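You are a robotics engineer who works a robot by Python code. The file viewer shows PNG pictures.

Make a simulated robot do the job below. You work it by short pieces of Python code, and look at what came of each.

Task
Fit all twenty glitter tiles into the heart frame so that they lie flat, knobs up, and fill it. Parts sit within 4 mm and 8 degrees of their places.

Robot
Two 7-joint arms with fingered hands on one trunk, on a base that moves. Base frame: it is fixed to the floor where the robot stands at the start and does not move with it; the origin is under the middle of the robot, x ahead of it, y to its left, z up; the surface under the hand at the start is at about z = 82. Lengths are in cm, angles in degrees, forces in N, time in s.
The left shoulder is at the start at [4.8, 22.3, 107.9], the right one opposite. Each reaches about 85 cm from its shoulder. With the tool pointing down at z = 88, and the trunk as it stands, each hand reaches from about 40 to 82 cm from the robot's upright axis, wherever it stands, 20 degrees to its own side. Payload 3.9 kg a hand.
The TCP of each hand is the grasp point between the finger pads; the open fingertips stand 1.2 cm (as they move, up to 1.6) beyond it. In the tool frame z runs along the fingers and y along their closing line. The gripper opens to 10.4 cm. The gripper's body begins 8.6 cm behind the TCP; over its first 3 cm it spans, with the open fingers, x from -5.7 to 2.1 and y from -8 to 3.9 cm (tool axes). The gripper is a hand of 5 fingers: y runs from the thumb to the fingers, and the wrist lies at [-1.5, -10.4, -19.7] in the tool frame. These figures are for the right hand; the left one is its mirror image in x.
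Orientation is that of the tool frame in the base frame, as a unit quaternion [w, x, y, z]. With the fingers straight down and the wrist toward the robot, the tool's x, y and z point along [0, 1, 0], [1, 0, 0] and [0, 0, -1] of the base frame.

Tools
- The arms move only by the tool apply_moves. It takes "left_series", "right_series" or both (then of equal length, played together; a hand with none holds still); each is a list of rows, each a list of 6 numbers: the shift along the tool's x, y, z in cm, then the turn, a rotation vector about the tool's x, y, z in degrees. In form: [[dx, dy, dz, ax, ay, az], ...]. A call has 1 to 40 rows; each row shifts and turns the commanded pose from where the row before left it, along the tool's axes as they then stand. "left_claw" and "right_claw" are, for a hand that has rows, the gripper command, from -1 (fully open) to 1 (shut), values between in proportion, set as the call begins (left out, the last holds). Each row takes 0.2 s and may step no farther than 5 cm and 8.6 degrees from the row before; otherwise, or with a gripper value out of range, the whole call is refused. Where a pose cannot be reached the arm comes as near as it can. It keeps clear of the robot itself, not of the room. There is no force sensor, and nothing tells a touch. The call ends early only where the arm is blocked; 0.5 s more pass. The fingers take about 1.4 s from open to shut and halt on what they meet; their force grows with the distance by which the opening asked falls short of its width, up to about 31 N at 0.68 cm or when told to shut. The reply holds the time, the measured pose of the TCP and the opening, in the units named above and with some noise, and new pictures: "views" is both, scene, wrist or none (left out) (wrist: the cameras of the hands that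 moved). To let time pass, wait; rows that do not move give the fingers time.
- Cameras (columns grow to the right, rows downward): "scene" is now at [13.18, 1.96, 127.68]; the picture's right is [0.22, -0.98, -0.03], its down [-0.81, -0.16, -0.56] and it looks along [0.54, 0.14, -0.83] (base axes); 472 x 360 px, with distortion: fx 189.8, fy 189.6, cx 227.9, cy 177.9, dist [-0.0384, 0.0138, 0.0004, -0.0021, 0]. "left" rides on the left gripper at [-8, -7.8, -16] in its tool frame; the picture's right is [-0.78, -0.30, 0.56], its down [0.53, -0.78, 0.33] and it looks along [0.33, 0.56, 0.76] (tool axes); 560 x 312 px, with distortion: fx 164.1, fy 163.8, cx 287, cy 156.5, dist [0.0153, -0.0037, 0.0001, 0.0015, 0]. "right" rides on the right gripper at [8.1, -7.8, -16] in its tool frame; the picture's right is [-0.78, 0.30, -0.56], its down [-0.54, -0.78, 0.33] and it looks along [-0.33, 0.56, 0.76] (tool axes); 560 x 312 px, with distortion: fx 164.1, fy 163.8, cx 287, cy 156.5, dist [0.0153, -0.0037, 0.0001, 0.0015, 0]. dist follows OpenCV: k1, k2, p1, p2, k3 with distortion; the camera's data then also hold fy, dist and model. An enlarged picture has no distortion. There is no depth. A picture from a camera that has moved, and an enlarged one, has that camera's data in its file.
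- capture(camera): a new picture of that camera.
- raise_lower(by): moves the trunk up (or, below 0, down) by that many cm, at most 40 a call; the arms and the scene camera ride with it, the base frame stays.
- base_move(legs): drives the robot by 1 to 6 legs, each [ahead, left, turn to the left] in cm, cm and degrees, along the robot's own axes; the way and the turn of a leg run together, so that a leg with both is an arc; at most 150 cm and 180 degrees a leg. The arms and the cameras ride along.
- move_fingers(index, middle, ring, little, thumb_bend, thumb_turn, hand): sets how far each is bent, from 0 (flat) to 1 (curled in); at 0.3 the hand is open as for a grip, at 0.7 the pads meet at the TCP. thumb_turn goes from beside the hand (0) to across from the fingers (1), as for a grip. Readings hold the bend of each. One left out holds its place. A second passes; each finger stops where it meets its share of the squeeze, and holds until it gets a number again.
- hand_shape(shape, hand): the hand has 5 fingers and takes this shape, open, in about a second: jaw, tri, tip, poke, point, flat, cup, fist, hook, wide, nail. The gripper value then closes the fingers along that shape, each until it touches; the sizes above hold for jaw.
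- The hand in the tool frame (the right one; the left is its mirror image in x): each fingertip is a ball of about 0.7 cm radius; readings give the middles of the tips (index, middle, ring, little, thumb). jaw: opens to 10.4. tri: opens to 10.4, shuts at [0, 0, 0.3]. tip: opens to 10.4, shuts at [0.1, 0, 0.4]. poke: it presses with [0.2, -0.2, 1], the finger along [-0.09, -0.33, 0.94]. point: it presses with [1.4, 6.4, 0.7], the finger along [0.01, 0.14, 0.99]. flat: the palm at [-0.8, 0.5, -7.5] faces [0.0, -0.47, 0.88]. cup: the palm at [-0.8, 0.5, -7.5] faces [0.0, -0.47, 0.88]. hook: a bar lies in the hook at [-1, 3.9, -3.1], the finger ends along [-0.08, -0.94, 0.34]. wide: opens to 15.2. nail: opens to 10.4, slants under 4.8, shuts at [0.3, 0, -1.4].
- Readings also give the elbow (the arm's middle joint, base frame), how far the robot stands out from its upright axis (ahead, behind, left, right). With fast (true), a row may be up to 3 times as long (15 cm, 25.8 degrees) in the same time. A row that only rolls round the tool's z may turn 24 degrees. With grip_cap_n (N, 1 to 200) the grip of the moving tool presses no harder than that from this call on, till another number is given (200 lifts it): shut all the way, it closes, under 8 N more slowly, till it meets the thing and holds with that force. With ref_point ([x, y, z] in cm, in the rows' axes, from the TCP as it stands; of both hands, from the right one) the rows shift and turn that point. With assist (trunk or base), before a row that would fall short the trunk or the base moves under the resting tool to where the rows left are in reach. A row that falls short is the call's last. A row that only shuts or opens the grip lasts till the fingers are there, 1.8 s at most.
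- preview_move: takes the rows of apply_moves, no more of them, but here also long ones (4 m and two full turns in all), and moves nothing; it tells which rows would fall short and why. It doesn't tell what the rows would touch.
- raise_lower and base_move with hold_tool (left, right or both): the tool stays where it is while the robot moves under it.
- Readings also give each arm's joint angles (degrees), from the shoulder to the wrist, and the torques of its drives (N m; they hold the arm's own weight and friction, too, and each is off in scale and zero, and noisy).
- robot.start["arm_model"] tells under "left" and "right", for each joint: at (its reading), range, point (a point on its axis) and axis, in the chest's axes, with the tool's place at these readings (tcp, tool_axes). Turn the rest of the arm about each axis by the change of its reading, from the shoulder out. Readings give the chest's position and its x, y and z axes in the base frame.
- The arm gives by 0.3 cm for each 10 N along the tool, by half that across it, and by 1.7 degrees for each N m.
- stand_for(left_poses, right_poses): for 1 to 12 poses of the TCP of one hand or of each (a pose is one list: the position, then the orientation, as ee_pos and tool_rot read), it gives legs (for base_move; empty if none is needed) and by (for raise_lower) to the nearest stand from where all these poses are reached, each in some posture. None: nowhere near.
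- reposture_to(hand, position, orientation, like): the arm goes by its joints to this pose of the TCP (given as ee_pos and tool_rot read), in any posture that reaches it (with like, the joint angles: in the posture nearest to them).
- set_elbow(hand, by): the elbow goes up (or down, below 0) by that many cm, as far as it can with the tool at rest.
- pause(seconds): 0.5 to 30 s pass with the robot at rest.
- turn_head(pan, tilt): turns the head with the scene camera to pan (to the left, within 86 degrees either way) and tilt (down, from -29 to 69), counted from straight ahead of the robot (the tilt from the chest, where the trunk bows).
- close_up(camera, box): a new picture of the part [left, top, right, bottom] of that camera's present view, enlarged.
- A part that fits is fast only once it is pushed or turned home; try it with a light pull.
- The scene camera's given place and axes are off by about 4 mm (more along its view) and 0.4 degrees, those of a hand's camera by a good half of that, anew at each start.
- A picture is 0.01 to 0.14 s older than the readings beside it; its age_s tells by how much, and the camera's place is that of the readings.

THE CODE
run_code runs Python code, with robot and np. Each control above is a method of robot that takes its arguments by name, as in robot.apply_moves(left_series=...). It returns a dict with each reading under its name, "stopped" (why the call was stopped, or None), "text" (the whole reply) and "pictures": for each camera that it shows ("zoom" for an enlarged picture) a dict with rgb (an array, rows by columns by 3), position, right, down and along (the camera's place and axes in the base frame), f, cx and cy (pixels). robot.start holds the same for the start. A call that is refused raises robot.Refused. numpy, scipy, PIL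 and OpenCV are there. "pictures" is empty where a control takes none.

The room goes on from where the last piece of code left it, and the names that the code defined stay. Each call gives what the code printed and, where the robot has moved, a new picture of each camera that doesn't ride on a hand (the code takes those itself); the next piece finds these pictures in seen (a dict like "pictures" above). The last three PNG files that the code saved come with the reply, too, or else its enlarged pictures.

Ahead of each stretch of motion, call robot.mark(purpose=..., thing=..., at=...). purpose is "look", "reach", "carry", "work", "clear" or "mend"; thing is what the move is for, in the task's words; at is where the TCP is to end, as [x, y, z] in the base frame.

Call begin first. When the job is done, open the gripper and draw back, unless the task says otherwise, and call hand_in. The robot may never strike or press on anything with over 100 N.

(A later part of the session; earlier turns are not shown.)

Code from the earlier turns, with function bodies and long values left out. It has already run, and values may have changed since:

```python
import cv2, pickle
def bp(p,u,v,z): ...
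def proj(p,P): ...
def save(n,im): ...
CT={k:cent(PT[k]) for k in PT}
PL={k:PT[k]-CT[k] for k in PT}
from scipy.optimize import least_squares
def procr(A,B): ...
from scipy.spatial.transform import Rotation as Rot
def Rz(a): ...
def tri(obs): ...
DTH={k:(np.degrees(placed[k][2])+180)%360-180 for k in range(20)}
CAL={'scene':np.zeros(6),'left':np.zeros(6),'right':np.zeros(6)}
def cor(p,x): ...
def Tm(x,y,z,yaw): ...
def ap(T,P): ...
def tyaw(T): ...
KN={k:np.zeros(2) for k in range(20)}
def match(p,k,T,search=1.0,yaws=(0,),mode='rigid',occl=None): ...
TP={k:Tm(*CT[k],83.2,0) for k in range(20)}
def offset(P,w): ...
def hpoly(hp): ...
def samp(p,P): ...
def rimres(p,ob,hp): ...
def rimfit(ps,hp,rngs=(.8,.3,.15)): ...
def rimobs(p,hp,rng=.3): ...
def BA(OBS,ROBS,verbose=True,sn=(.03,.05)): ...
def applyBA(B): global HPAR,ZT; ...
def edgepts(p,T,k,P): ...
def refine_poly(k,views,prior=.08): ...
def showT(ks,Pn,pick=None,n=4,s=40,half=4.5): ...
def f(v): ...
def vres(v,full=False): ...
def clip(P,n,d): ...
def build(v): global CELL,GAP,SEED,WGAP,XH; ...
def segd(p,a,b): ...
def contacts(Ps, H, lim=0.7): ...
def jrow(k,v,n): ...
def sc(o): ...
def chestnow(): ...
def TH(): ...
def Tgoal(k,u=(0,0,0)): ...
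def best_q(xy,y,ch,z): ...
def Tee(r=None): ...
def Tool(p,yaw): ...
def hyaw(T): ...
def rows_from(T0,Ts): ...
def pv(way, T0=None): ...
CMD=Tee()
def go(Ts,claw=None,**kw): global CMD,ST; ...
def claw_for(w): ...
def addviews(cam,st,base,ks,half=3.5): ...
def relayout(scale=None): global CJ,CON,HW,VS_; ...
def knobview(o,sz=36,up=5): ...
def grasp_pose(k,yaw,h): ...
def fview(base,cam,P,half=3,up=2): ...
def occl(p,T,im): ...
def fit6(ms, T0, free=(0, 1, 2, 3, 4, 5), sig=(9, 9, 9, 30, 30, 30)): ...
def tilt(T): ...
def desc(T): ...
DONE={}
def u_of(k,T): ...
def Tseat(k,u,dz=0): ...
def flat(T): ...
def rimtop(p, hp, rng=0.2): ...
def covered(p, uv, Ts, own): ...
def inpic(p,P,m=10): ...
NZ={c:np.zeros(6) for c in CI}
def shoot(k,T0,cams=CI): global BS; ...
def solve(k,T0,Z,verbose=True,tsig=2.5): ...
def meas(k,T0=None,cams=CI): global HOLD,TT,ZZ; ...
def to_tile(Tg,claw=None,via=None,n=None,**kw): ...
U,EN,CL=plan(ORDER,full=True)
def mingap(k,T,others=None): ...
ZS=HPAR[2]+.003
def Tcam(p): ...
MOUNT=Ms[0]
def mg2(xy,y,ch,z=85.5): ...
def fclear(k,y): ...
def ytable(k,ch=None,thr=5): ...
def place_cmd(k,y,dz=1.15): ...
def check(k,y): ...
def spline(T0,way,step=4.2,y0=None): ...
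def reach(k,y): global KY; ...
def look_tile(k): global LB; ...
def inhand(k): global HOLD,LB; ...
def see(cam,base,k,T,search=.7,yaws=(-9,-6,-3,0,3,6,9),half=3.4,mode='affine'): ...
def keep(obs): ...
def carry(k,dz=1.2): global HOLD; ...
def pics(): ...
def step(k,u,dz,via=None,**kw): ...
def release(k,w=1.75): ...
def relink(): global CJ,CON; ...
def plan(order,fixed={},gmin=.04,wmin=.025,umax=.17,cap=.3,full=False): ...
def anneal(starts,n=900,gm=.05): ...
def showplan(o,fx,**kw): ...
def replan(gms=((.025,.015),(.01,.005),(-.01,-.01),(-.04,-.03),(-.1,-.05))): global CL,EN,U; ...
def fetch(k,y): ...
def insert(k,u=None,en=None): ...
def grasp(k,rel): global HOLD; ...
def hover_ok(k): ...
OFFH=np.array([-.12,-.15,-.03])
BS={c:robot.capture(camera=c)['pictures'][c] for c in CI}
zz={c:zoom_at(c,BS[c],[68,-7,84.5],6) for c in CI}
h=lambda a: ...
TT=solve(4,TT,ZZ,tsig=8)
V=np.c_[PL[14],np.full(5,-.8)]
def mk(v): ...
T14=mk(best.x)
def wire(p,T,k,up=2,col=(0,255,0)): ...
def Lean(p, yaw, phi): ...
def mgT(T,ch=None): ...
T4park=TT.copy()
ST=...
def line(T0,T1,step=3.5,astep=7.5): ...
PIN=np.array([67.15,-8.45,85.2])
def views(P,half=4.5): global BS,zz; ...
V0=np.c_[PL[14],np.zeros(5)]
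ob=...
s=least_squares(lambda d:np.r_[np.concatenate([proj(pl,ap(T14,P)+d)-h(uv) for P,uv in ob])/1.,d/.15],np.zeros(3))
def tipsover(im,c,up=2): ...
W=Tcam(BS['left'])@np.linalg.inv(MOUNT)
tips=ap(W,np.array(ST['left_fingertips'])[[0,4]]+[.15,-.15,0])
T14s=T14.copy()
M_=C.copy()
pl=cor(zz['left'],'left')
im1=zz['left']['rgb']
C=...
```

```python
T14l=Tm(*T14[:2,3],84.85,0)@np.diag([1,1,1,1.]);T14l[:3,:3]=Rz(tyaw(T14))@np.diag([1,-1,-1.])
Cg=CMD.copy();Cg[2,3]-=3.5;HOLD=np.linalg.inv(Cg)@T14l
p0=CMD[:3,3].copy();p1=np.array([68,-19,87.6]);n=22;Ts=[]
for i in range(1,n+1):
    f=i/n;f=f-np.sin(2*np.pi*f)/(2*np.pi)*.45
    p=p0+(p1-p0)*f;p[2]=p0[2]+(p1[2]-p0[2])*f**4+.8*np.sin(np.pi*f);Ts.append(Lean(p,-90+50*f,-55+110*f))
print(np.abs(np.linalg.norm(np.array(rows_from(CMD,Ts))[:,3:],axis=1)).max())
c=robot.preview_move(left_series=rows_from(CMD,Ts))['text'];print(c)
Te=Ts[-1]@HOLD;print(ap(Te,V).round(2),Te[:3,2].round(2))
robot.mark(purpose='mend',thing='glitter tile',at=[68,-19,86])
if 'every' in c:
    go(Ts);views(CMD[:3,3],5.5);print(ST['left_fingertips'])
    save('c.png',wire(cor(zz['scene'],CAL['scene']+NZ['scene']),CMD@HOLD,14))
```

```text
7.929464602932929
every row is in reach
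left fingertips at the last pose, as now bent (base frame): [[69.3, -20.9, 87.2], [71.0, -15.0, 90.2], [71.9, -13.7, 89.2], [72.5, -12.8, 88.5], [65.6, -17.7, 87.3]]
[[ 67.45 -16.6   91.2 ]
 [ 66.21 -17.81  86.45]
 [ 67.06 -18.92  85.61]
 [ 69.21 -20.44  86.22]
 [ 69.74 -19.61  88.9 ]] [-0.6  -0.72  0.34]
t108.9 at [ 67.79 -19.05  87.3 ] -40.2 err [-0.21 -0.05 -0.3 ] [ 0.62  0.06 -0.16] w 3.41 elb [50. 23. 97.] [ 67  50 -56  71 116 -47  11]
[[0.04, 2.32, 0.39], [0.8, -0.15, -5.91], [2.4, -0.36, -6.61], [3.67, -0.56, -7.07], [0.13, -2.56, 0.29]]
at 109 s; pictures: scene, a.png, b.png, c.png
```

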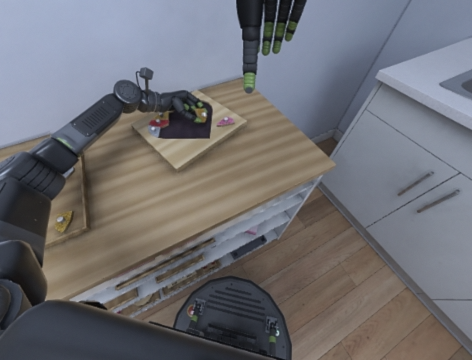

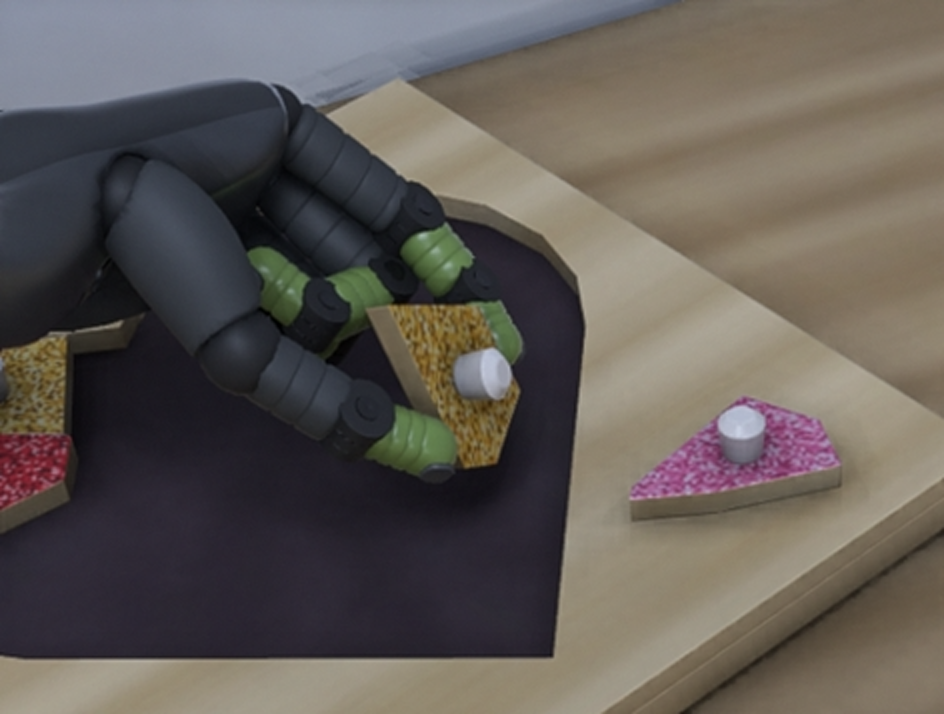

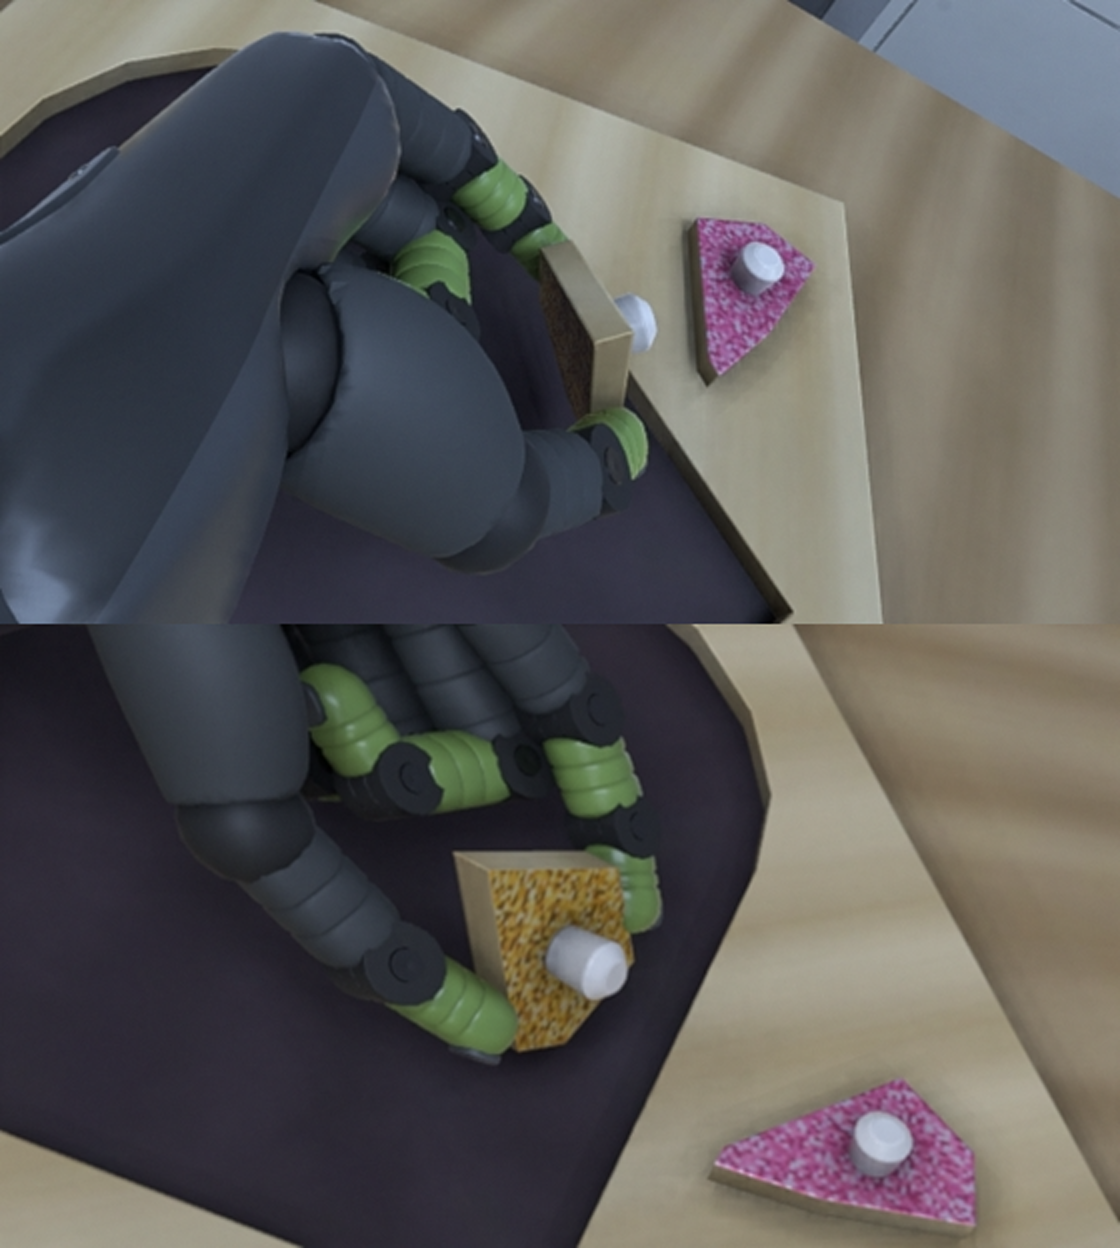

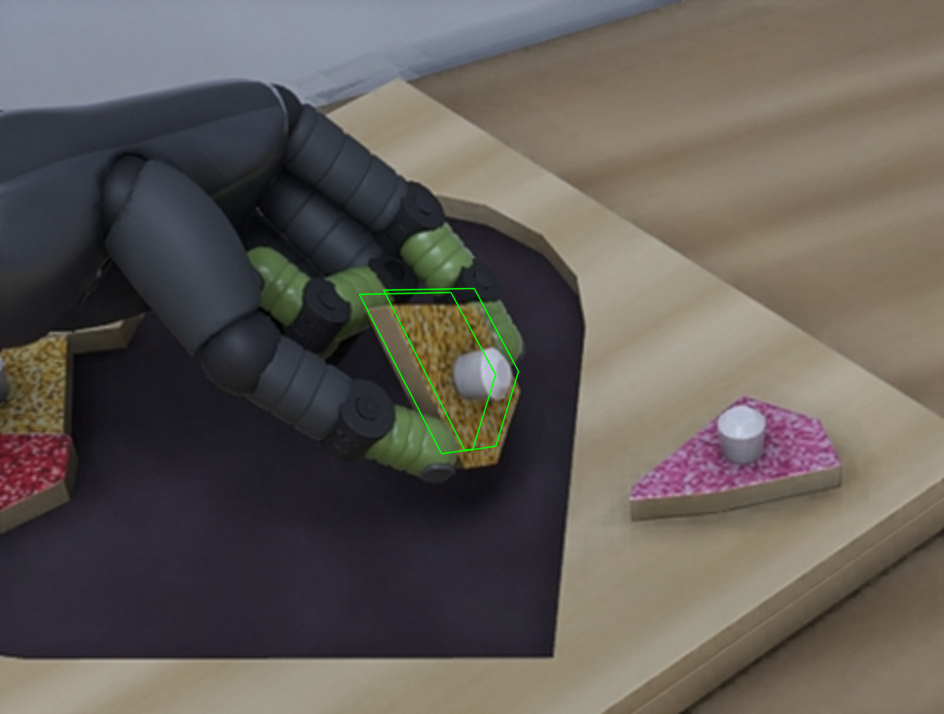

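```python
def lean_meas(T0,yaws=(-6,-3,0,3,6)):
    ms=[]
    for c in('scene','right'):
        p=cor(zz[c],CAL[c]+NZ[c]);m=match(p,14,T0,1.0,yaws,mode='affine',occl=occl)
        if m and m['ncc']>.6: ms.append((p,m));print(c,round(float(m['area']),1),round(m['ncc'],2))
    T,e,sd=fit6(ms,T0);print('past upright',np.degrees(np.arcsin(T[2,2])).round(1),'res',round(e,2),sd.round(2));print(ap(T,V).round(2));return T
T0=CMD@HOLD;T0[:3,3]+=[-.15,-.1,-.35];T14n=lean_meas(T0)
zs=cor(zz['scene'],CAL['scene']+NZ['scene']);zr=cor(zz['right'],CAL['right']+NZ['right'])
print('middle knuckle',tri([(zs,h((322,305))),(zr,h((410,778-624)))]),tri([(zs,h((393,277))),(zr,h((522,765-624)))]))
print(np.linalg.inv(Tee())@np.r_[tri([(zs,h((322,305))),(zr,h((410,778-624)))])[0],1],np.linalg.inv(Tee())@np.r_[tri([(zs,h((393,277))),(zr,h((522,765-624)))])[0],1])
```

```text
scene 9.2 0.95
right 9.0 0.97
past upright 18.6 res 0.05 [0.   0.02 0.01 0.23 0.26 0.2 ]
[[ 67.19 -16.63  90.92]
 [ 65.94 -17.67  86.13]
 [ 66.78 -18.76  85.26]
 [ 68.91 -20.32  85.82]
 [ 69.45 -19.58  88.52]]
middle knuckle (array([ 69.92955814, -16.04182779,  89.41562525]), [0.08, 0.08]) (array([ 71.29908249, -18.37295206,  88.75248733]), [0.01, 0.01])
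[ 0.41115252 -0.32079534 -4.2226441   1.        ] [ 0.41449793  2.23419391 -3.11742559  1.        ]
at 109 s; pictures: none, as the robot has not moved
```

```python
d=np.array([.643,.766,0]);Ts=[]
for a,dz in((0,-.6),(0,-1.2),(0,-1.6),(0,-1.78),(.25,-1.83),(.55,-1.9),(.85,-2.0),(1.1,-2.1)):
    T=CMD.copy();T[:3,3]+=d*a+[0,0,dz];Ts.append(T)
go(Ts,grip_cap_n=3);views(CMD[:3,3],5.5);print(ST['left_fingertips'])
v=ap(T14n,V[2]);ax=np.array([-.766,.643,0])
for a in(0,10,20):
    Rr=np.eye(4);Rr[:3,:3]=Rot.from_rotvec(ax*np.radians(a)).as_matrix();T0=Tm(*v,0)@Rr@Tm(*-v,0)@T14n;T0[:3,3]+=[0,0,-1.71]+d*(1.1-2.14*np.radians(a))*.7
    try: T14m=lean_meas(T0)
    except Exception as e: print(a,'no match')
```

```text
t110.7 at [ 68.49 -18.26  85.36] -40.1 err [-0.22 -0.1  -0.14] [ 0.08  0.37 -0.11] w 3.56 elb [50. 23. 97.] [ 65  49 -56  68 119 -47   6]
[[-0.06, 2.39, 0.36], [0.74, -0.29, -5.38], [2.5, -0.58, -6.06], [3.71, -0.7, -6.62], [-0.09, -2.72, 0.33]]
scene 8.7 0.93
right 0.3 0.63
past upright 35.6 res 1.97 [0.   0.02 0.01 0.3  0.42 0.27]
[[ 68.25 -15.04  88.48]
 [ 66.02 -17.14  84.45]
 [ 66.8  -18.26  83.54]
 [ 69.26 -19.36  83.69]
 [ 70.33 -18.05  85.99]]
scene 9.1 0.96
right 9.2 0.97
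past upright 40.2 res 0.17 [0.   0.02 0.02 0.28 0.35 0.23]
[[ 68.47 -14.87  88.14]
 [ 66.22 -17.25  84.28]
 [ 66.91 -18.55  83.57]
 [ 69.22 -19.88  84.02]
 [ 70.31 -18.4   86.2 ]]
scene 9.7 0.97
right 9.7 0.98
past upright 40.1 res 0.05 [0.01 0.02 0.02 0.26 0.35 0.2 ]
[[ 68.47 -14.87  88.14]
 [ 66.23 -17.25  84.28]
 [ 66.92 -18.55  83.57]
 [ 69.22 -19.89  84.03]
 [ 70.31 -18.4   86.21]]
at 111 s; pictures: scene, a.png, b.png
```

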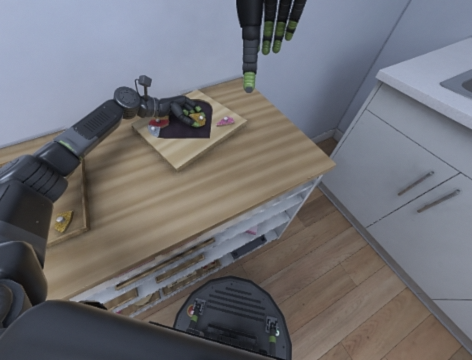

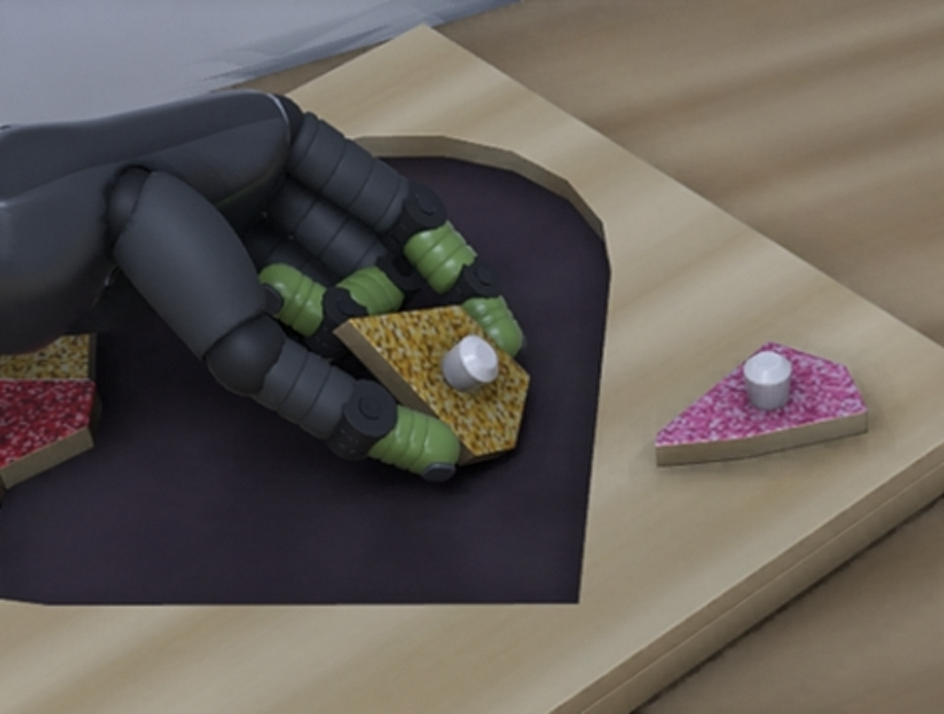

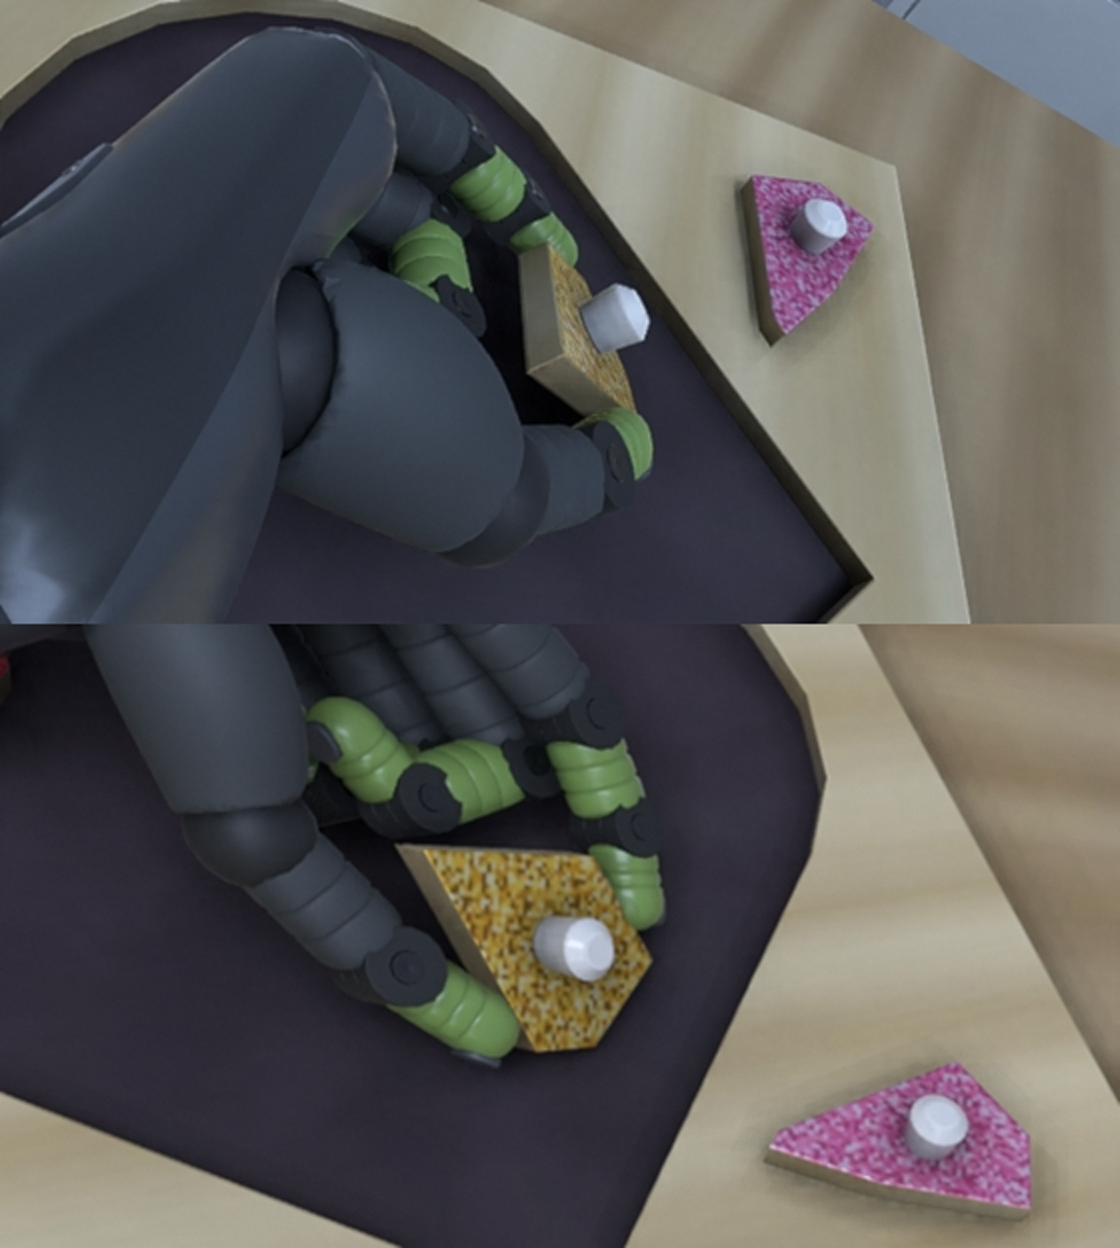

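```python
go([CMD],claw_for(6.5),grip_cap_n=10);views(CMD[:3,3]+[0,1,-1],5.5)
```

```text
t112.5 at [ 68.49 -18.28  85.37] -40.1 err [-0.22 -0.12 -0.13] [ 0.12  0.28 -0.09] w 6.46 elb [50. 23. 96.] [ 65  49 -56  68 119 -47   6]
at 113 s; pictures: scene, a.png, b.png
```

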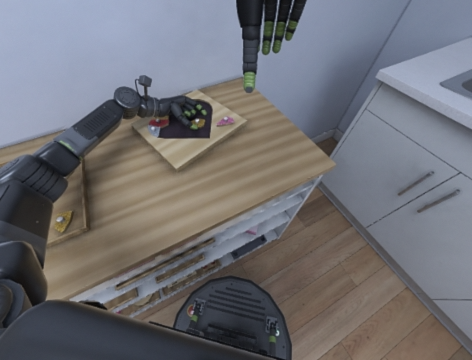

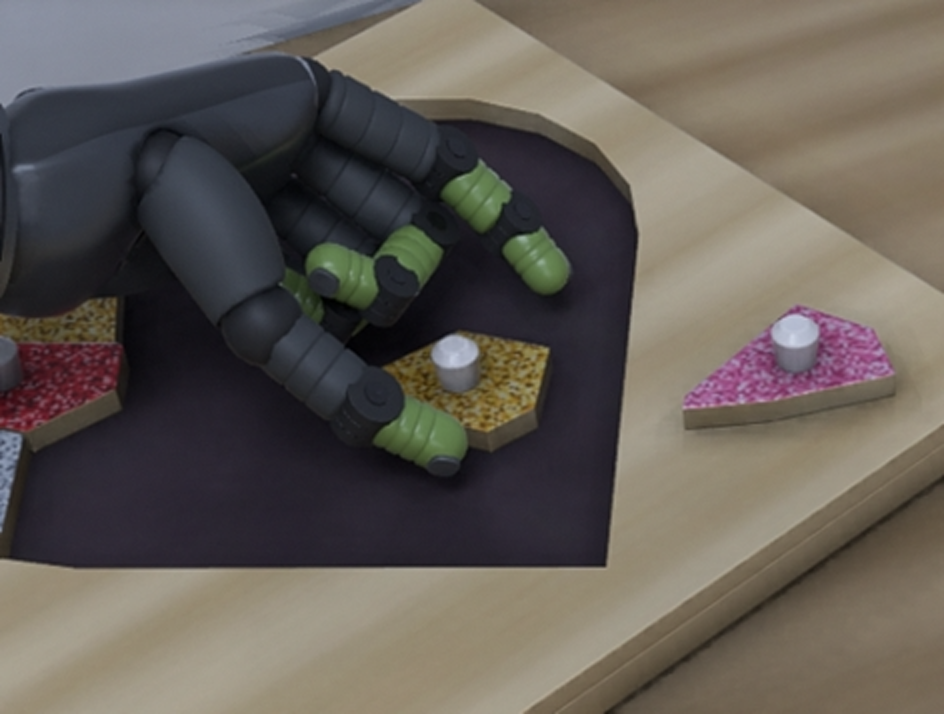

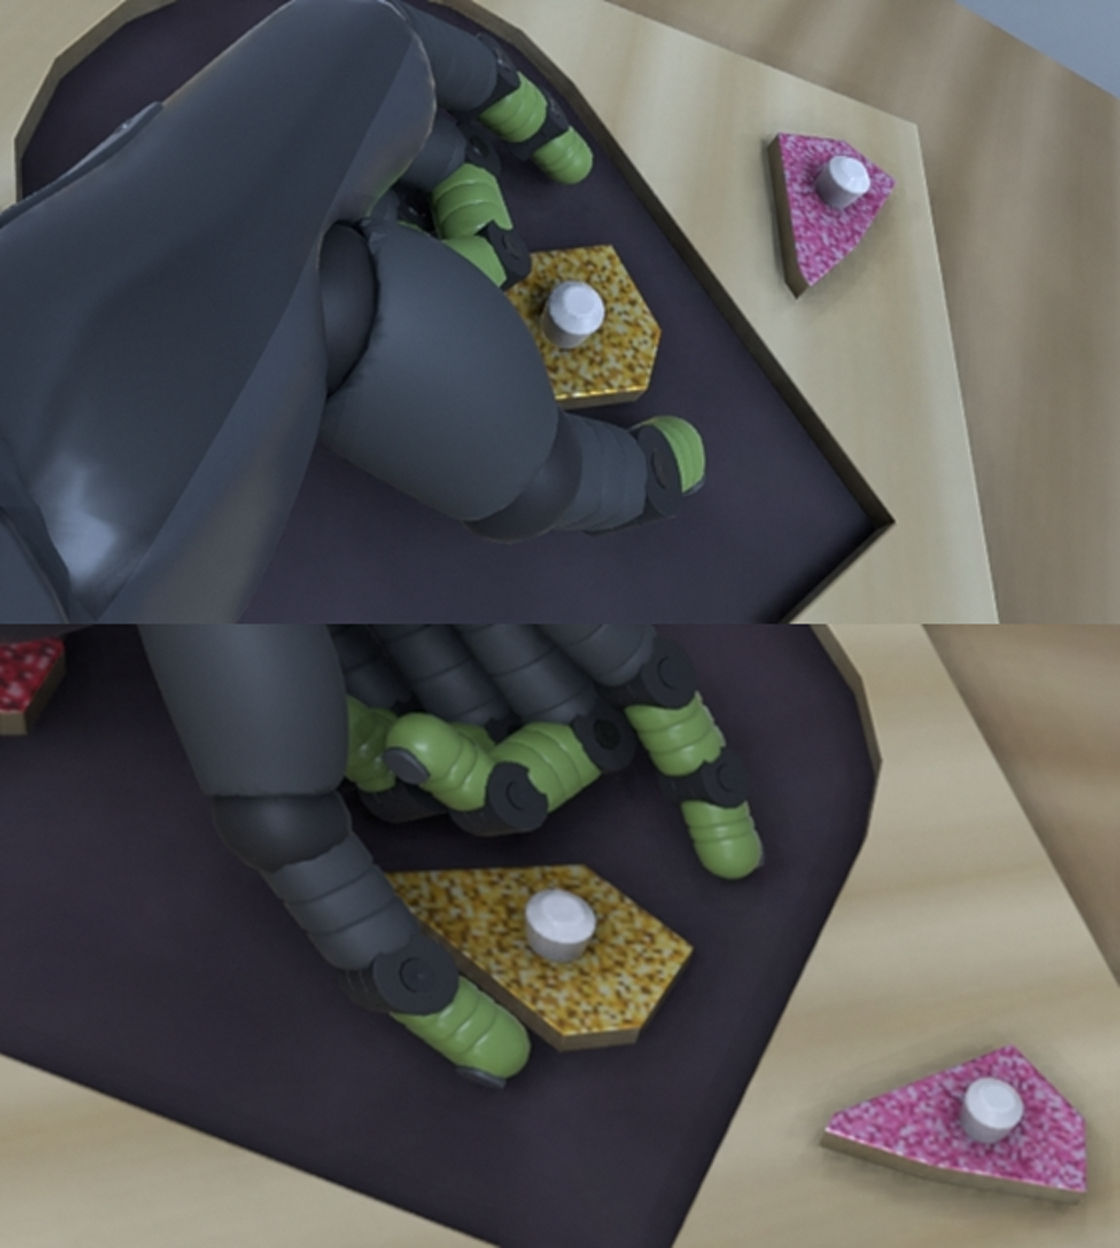

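```python
pr=cor(zz['right'],CAL['right']+NZ['right']);P=np.array([bp(pr,*h((u,v-624)),ZS)[:2] for u,v in((560,1033),(638,1027),(692,948),(585,866))]);x=procr(PL[14][1:],P)
ZZ=shoot(14,Tm(x[0],x[1],ZS,np.degrees(x[2])));T14=solve(14,Tm(x[0],x[1],ZS,np.degrees(x[2])),ZZ);pics()
TP[14]=flat(T14);CT[14]=T14[:2,3].copy();DTH[14]=(tyaw(Tgoal(14))-tyaw(T14)+180)%360-180;ytable(14,thr=20)
TP[4]=flat(T4park);CT[4]=T4park[:2,3].copy();DTH[4]=(tyaw(Tgoal(4))-tyaw(T4park)+180)%360-180
```

```text
views [('s', 7.3), ('l', 6.2), ('r', 10.2)] others 5 rim {'s': 43, 'l': 57, 'r': 57} res 0.18 0.2 bad [] moved 
 tile 14 [ 68.506 -17.185  84.342] yaw -176.73 tilt [0.  0.1] dz -0.005 u [ -4.998  -9.719 -55.734] sd [0.01 0.01 0.01 0.26 0.3  0.14]
14 [ 68.5 -17.2] [69.7 -6.3] 56 -120>-64:25/60/1.3 -110>-54:40/60/1.7 -100>-44:50/57/1.8 -90>-34:55/54/1.5 -80>-24:59/52/1.3 -70>-14:61/45/1.1 -60>-4:60/40/1.0 -50>6:57/36/1.1 -40>16:54/31/1.0 -30>26:52/29/0.7 -20>36:45/24/0.4 -10>46:43/24/0.3
at 113 s; pictures: a.png
```

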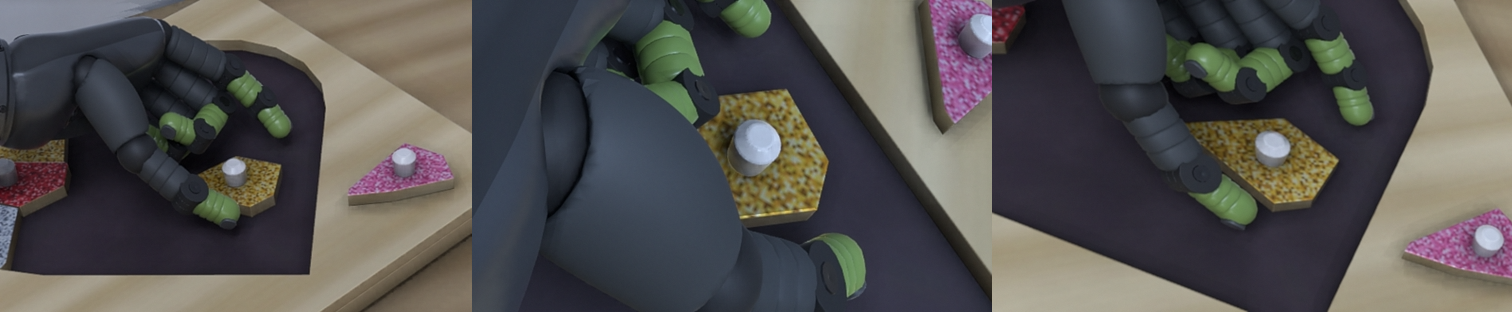

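```python
robot.mark(purpose='mend',thing='glitter tile',at=[68.5,-17.2,85.6])
p0=CMD[:3,3].copy();Ts=[Lean(p0+[0,0,dz],-40,55) for dz in(.6,1.6)];n=14;p1=np.r_[CT[14]-OFFH[:2],89.3]
for i in range(1,n+1):
    f=i/n;f=f-np.sin(2*np.pi*f)/(2*np.pi)*.3;p=p0+(p1-p0)*f;p[2]=p0[2]+1.6+(p1[2]-p0[2]-1.6)*min(1,f*4);Ts.append(Lean(p,-40-65*f,55*(1-f)))
print(np.linalg.norm(np.array(rows_from(CMD,Ts))[:,3:],axis=1).max())
go(Ts);ST=robot.hand_shape(shape='tri',hand='left');print(ST['left_fingertips'])
KY=-105;go(spline(CMD,[([p1[0],p1[1],ZS+2.9],KY)]),claw_for(2.6))
def look_here(k):
    global ZZ
    ZZ=shoot(k,TP[k]);T=solve(k,TP[k],ZZ);pics();LB=BS['left']
    rel=MOUNT@np.linalg.inv(Tcam(LB))@Tcam(cor(LB,'left'))@np.linalg.inv(Tcam(cor(LB,CAL['left']+NZ['left'])))@flat(T)
    print(' in tool',ap(rel,KN[k]).round(2));return rel
rel=look_here(14)
```

```text
7.8443723787767725
t116.5 at [ 68.43 -17.15  89.26] -105.4 err [-0.2  -0.11 -0.04] [ 0.03  0.23 -0.4 ] w 6.46 elb [ 53.  15. 104.] [ 87  38 -64  58 102 -80 -54]
[[-0.78, 5.88, 0.28], [0.89, 5.38, 0.29], [2.49, -0.61, -5.57], [3.57, -0.88, -6.19], [0.0, -5.94, 0.17]]
t118.5 at [ 68.36 -17.11  87.13] -105.4 err [-0.27 -0.07 -0.12] [ 0.03  0.23 -0.4 ] w 4.4 elb [ 52.  15. 103.] [ 85  38 -64  58 101 -78 -55]
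 views [('s', 9.2), ('l', 8.0), ('r', 7.8)] others 7 rim {'s': 45, 'l': 28, 'r': 54} res 0.23 0.14 bad [] moved 
 tile 14 [ 68.5   -17.173  84.344] yaw -176.75 tilt [-0. -0.] dz -0.003 u [ -4.999  -9.706 -55.751] sd [0.01 0.01 0.01 0.26 0.3  0.14]
 in tool [0.45 0.04 2.79]
at 119 s; pictures: scene, a.png
```

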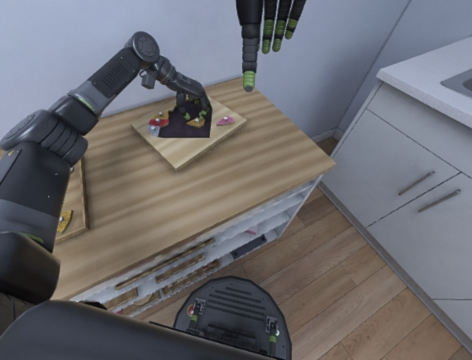

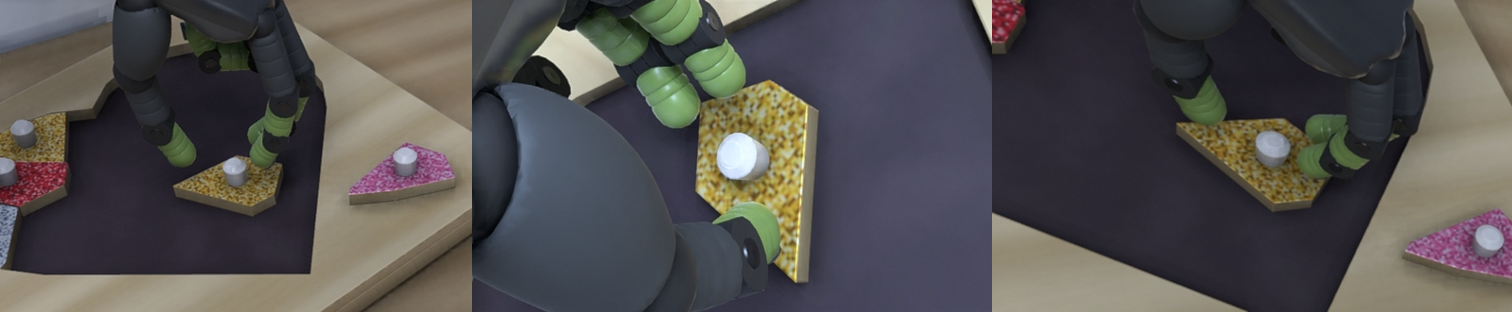

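```python
def hover_ok(k):
    ue=U[k]+np.r_[EN[k],0];d=u_of(k,TT)-ue;seen_={t[2] for t in solve.last['TO']}
    near=[j for j in DONE if np.linalg.norm(DONE[j][:2,3]-TT[:2,3])<7.5]
    c=dict(views=solve.last['n']>=2,tilt=np.abs(tilt(TT)).max()<3,pos=np.hypot(*d[:2])<.4,yaw=abs(d[2])<.06,z=abs(TT[2,3]-ZS-1.2)<.3,arm=abs(ST['left_ee_pos'][2]-CMD[2,3])<.4,
           near=all(j in seen_ for j in near),room=min(mingap(k,Tseat(k,ue)).values(),default=1)>.24)
    if not all(c.values()): print('HOVER CHECK',[a for a in c if not c[a]],[j for j in near if j not in seen_])
    return all(c.values())
def check_heart():
    # all placed tiles, by the two cameras that stand still
    Z=shoot(None,TH(),('scene','right'));solve(None,TH(),Z);seen_={t[2] for t in solve.last['TO']}
    miss=[j for j in DONE if j not in seen_];check_heart.Z=Z
    if miss: print('NOT SEEN',miss)
    return not miss
def reach(k,y):
    global KY
    KY=y;p=CMD[:3,3];y0=hyaw(CMD);g=ap(TP[k],KN[k])+[0,0,2.8]
    robot.mark(purpose='reach',thing='glitter tile',at=[float(g[0]),float(g[1]),float(g[2]-1.6)])
    up=[]
    for dz in(.35,.9,1.6):
        T=CMD.copy();T[2,3]+=dz;up.append(T)
    Ts=spline(up[-1],[([p[0],p[1],90],y0),([g[0],g[1],90],y),(g,y)])
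    return go(up+Ts)
def fetch(k,y,here=False):
    c=check(k,y);print(c)
    if 'every' not in c: return False
    if not reach(k,y): return False
    if here: rel=look_here(k)
    else:
        if not check_heart(): return False
        rel,obs=look_tile(k);keep(obs)
    if np.abs(ap(rel,KN[k])-[0,0,2.8]).max()>.8: print('odd');return False
    if not grasp(k,rel): print('grip?');return False
    carry(k);print('U',U[k].round(3),'EN',EN[k].round(2),'CL',CL[k].round(2));return True
ORDER=[13,17,7,14,4,0,9,3,1,2,19,12,15,5,18,16,8,10,11,6];replan()
if grasp(14,rel):
    carry(14);print(U[14].round(3),EN[14].round(2),hover_ok(14))
```

```text
plan gm 0.025 14:0.30 4:0.30 0:0.30 9:0.30 3:0.30 1:0.30 2:0.15 19:0.30 12:0.30 15:0.30 5:0.15 18:0.27 16:0.29 8:0.30 10:0.30 11:0.17 6:0.15
t120.2 at [ 68.62 -17.29  85.46] -105.4 err [-0.22 -0.07 -0.17] [ 0.03  0.23 -0.4 ] w 2.75 elb [ 52.  14. 102.] [ 83  37 -64  57 101 -77 -56]
t121.8 at [ 68.56 -17.2   85.46] -105.4 err [-0.28  0.02 -0.17] [ 0.03  0.23 -0.4 ] w 0.53 elb [ 52.  14. 102.] [ 83  38 -64  57 101 -77 -56]
 in hand [ 0.2  -0.    1.17] turned 0.5 tilt [0.3 0.2] area 3.3 0.95 tips [[-0.9, 0.8, 0.4], [0.8, 1.0, 0.4], [-0.0, -1.1, 0.3]]
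t124.6 at [69.27 -6.44 86.65] -50.7 err [-0.16 -0.05 -0.1 ] [ 0.43  0.16 -0.49] w 0.66 elb [ 49.  29. 103.] [ 81  64 -70  95  73 -60  16]
 views [('s', 5.2), ('l', 3.5), ('r', 4.1)] others 7 rim {'s': 75, 'l': 105, 'r': 68} res 0.2 0.27 bad [] moved 
 tile 14 [69.183 -6.454 85.47 ] yaw -120.78 tilt [0.7 0.3] dz 1.123 u [-0.487  0.041  0.223] sd [0.01 0.01 0.02 0.43 0.39 0.21]
 vs expected [-0.28 -0.04 -0.08] 0.2 gaps {7: 0.569, 17: 0.424, -1: 0.408}
[ 0.017 -0.    -0.   ] [-0.23 -0.02] True
at 125 s; pictures: scene, a.png
```

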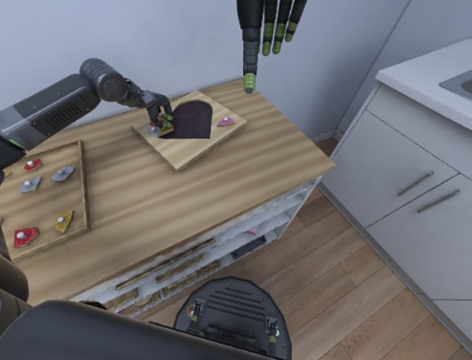

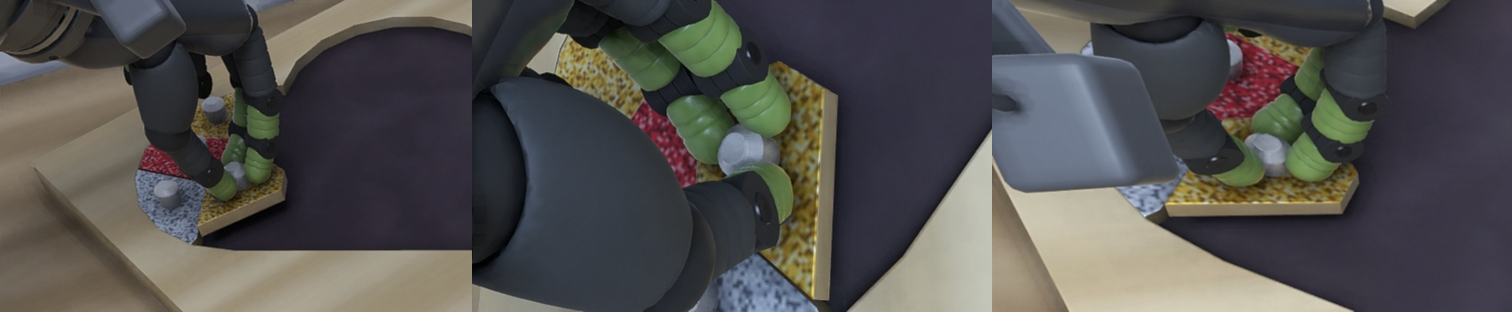

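```python
def seated(k,u,tol=.07):
    d=u_of(k,TT)-np.array(u,float)
    return solve.last['n']>=2 and abs(TT[2,3]-ZS)<.06 and np.abs(tilt(TT)).max()<1.5 and np.hypot(*d[:2])<tol and abs(d[2])<.016
def release(k,w=2.7):
    robot.mark(purpose='clear',thing='glitter tile',at=[float(CMD[0,3]),float(CMD[1,3]),90.])
    T0=TT.copy();go([CMD],claw_for(w));meas(k,TT);print(' release moved',(TT[:3,3]-T0[:3,3]).round(2),round(tyaw(TT)-tyaw(T0),2),'gaps',mingap(k,TT));pics()
    LB=BS['left'];rel=MOUNT@np.linalg.inv(Tcam(LB))@Tcam(cor(LB,'left'))@np.linalg.inv(Tcam(cor(LB,CAL['left']+NZ['left'])))@TT
    print(' knob in tool',ap(rel,KN[k]).round(2),'tips',np.array(ST['left_fingertips'])[[0,1,4]].round(1).tolist())
    if abs(TT[2,3]-ZS)<.07 and np.abs(tilt(TT)).max()<1.6:
        lk=solve.last;obs=[(cor(z,CAL[c]+lk['nz'][c]),m) for c,z,j,m in lk['TO'] if j==k]
        DONE[k]=fit6(obs,Tm(*TT[:2,3],ZS,tyaw(TT)),(0,1,5))[0];replan();return True
    print('NOT FLAT?');return False
u=[.03,.03,0];print(mingap(14,Tseat(14,u)));insert(14,u)
if seated(14,u,.09): release(14);ytable(4,thr=25)
```

```text
{7: 0.061, 17: 0.094}
t125.9 at [69.7  -6.41 85.42] -50.8 err [-0.2  -0.19 -0.21] [ 0.34  0.19 -0.38] w 0.66 elb [ 49.  29. 104.] [ 79  64 -70  94  72 -58  16]
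 views [('s', 5.1), ('l', 3.5), ('r', 4.1)] others 7 rim {'s': 75, 'l': 106, 'r': 67} res 0.16 0.26 bad [] moved 
 tile 14 [69.688 -6.231 84.379] yaw -120.76 tilt [0.  0.2] dz 0.032 u [0.063 0.067 0.236] sd [0.01 0.01 0.02 0.44 0.4  0.21]
 asked [ 0.49  0.18 -1.12] miss [0.02 0.05 0.03] 0.24 gaps {7: 0.019, 17: 0.035}
t127.7 at [69.69 -6.4  85.45] -50.8 err [-0.21 -0.18 -0.18] [ 0.34  0.19 -0.38] w 2.63 elb [ 49.  29. 104.] [ 79  64 -70  94  72 -58  16]
 views [('s', 5.9), ('l', 5.6), ('r', 6.1)] others 7 rim {'s': 75, 'l': 105, 'r': 67} res 0.18 0.28 bad [] moved 
 tile 14 [69.657 -6.22  84.344] yaw -121.69 tilt [-0.1  0. ] dz -0.003 u [ 0.038  0.088 -0.686] sd [0.01 0.01 0.02 0.25 0.25 0.13]
 release moved [-0.03  0.01 -0.03] -0.92 gaps {7: 0.06, 17: 0.01}
 knob in tool [ 0.14 -0.04  1.2 ] tips [[-0.7, 2.0, 0.3], [0.8, 2.1, 0.5], [-0.0, -2.2, 0.2]]
plan gm 0.025 4:0.30 0:0.30 9:0.30 3:0.30 1:0.30 2:0.15 19:0.30 12:0.30 15:0.30 5:0.15 18:0.27 16:0.29 8:0.30 10:0.30 11:0.17 6:0.15
4 [ 64.3 -26.3] [66.2 -6.7] -18 -110>-128:35/34/1.0 -100>-118:50/38/1.4 -90>-108:56/44/1.8 -80>-98:58/50/2.1 -70>-88:59/55/2.1 -60>-78:59/59/1.7 -50>-68:55/58/1.3 -40>-58:54/54/0.9 -30>-48:48/51/0.5 -20>-38:45/48/0.2 -10>-28:39/47/-0.1 0>-18:37/44/-0.2 10>-8:31/39/-0.1 20>2:30/35/0.1
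at 128 s; pictures: scene, a.png
```

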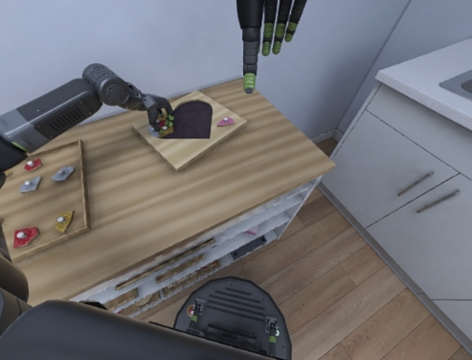

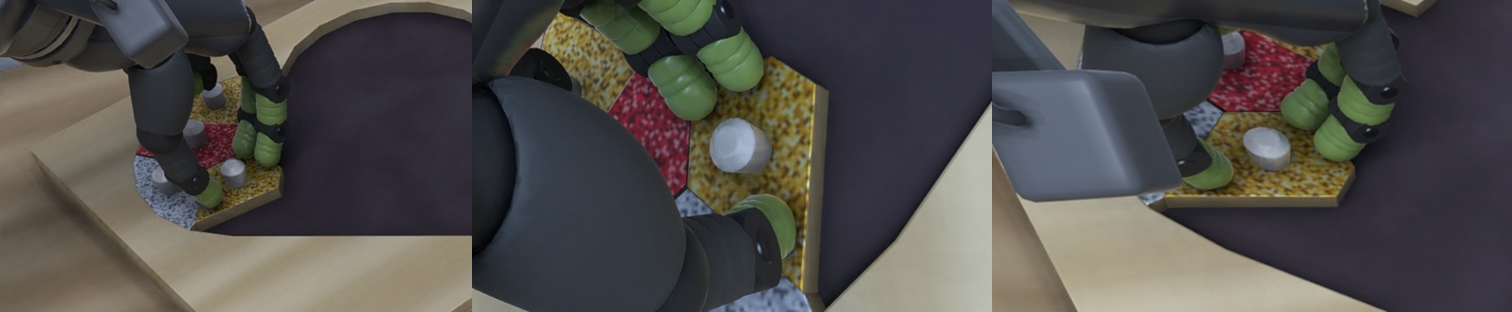

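```python
OFFH=np.array([-.18,-.12,-.08])
if fetch(4,-75,here=True): print(hover_ok(4),mingap(4,Tseat(4,U[4])))
```

```text
every row is in reach
t130.5 at [ 64.12 -26.41  87.93] -75.3 err [-0.22 -0.16  0.01] [-0.01  0.11 -0.3 ] w 2.63 elb [ 52.  12. 103.] [ 86  34 -71  74  79 -63  -2]
 views [('s', 7.7), ('l', 6.2)] others 6 rim {'s': 51, 'l': 11, 'r': 48} res 0.16 0.14 bad [] moved 
 tile 4 [ 64.321 -26.262  85.126] yaw -107.66 tilt [-0.1 -0.1] dz 0.779 u [ -8.798 -17.533  17.788] sd [0.01 0.03 0.03 0.39 0.3  0.18]
 in tool [ 0.45 -0.01  2.73]
t131.6 at [ 64.44 -26.52  86.3 ] -75.2 err [-0.15 -0.26 -0.07] [ 0.    0.   -0.18] w 2.59 elb [ 52.  12. 103.] [ 85  34 -71  74  78 -61  -3]
t132.6 at [ 64.41 -26.57  86.35] -75.3 err [-0.18 -0.31 -0.02] [-0.01  0.11 -0.3 ] w 0.47 elb [ 52.  12. 103.] [ 85  34 -71  74  78 -61  -3]
 in hand [ 0.22 -0.    1.24] turned -0.3 tilt [0.2 0.1] area 2.9 0.9 tips [[-0.9, 1.0, 0.5], [0.8, 1.2, 0.4], [-0.0, -1.3, 0.4]]
t134.9 at [66.09 -7.33 86.74] -92.6 err [-0.04 -0.01 -0.13] [0.   0.11 0.05] w 0.46 elb [ 49.  27. 102.] [ 76  59 -62  84 101 -69 -38]
 views [('s', 2.4), ('l', 2.4), ('r', 2.2)] others 10 rim {'s': 53, 'l': 43, 'r': 57} res 0.24 0.15 bad [] moved 
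 tile 4 [65.889 -7.374 85.604] yaw -120.70 tilt [1.3 0.9] dz 1.257 u [-0.509 -0.488  4.745] sd [0.01 0.01 0.03 1.33 0.38 0.23]
 vs expected [-0.25  0.09  0.06] 4.7 gaps {14: 0.407, -1: -0.119}
U [ 0.026  0.048 -0.   ] EN [-0.34 -0.71] CL 0.3
HOVER CHECK ['yaw'] []
False {14: 0.087, 17: 0.086, -1: 0.015}
at 135 s; pictures: scene, a.png
```

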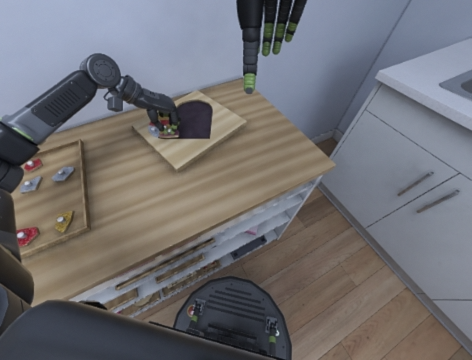

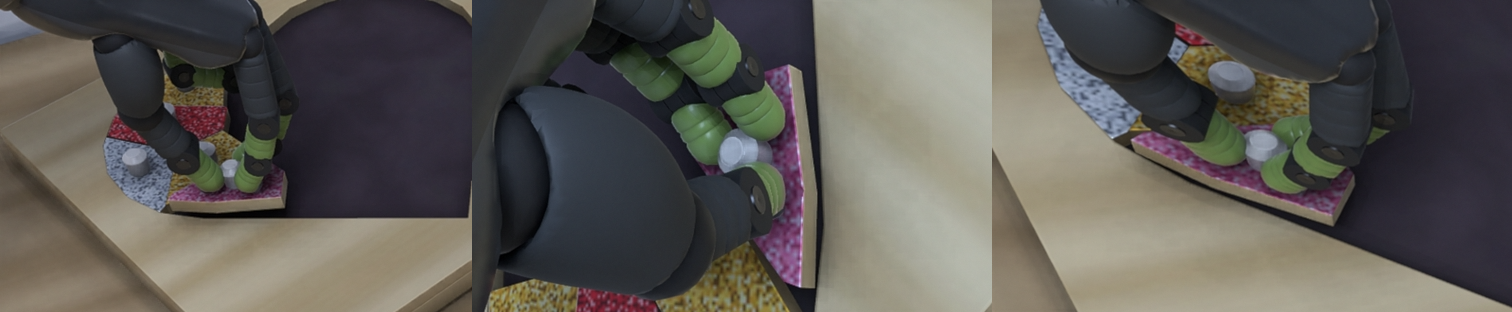

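```python
def insert(k,u=None,en=None):
    u=U[k] if u is None else np.array(u,float);ue=U[k]+np.r_[EN[k],0] if en is None else np.array(en,float)
    step(k,u,0.0,via=[Tseat(k,ue,1.1),Tseat(k,ue,.8),Tseat(k,ue,.12)])
u=[.06,.065,0];print(mingap(4,Tseat(4,u)));insert(4,u)
```

```text
{14: 0.057, 17: 0.049, -1: 0.007}
t136.8 at [66.13 -6.78 85.54] -97.7 err [-0.3  -0.14 -0.08] [ 0.41  0.02 -0.25] w 0.48 elb [ 50.  27. 102.] [ 77  59 -63  83 102 -70 -45]
 views [('s', 2.4), ('l', 2.3), ('r', 1.6)] others 8 rim {'s': 44, 'l': 44, 'r': 54} res 0.18 0.22 bad [] moved 
 tile 4 [66.154 -6.757 84.41 ] yaw -125.91 tilt [-0.  -0.8] dz 0.063 u [-0.039 -0.008 -0.456] sd [0.01 0.01 0.03 1.46 0.37 0.23]
 asked [ 0.33  0.72 -1.26] miss [-0.07 -0.1   0.06] -0.46 gaps {14: 0.161, 17: 0.155, -1: 0.012}
at 137 s; pictures: scene, a.png
```

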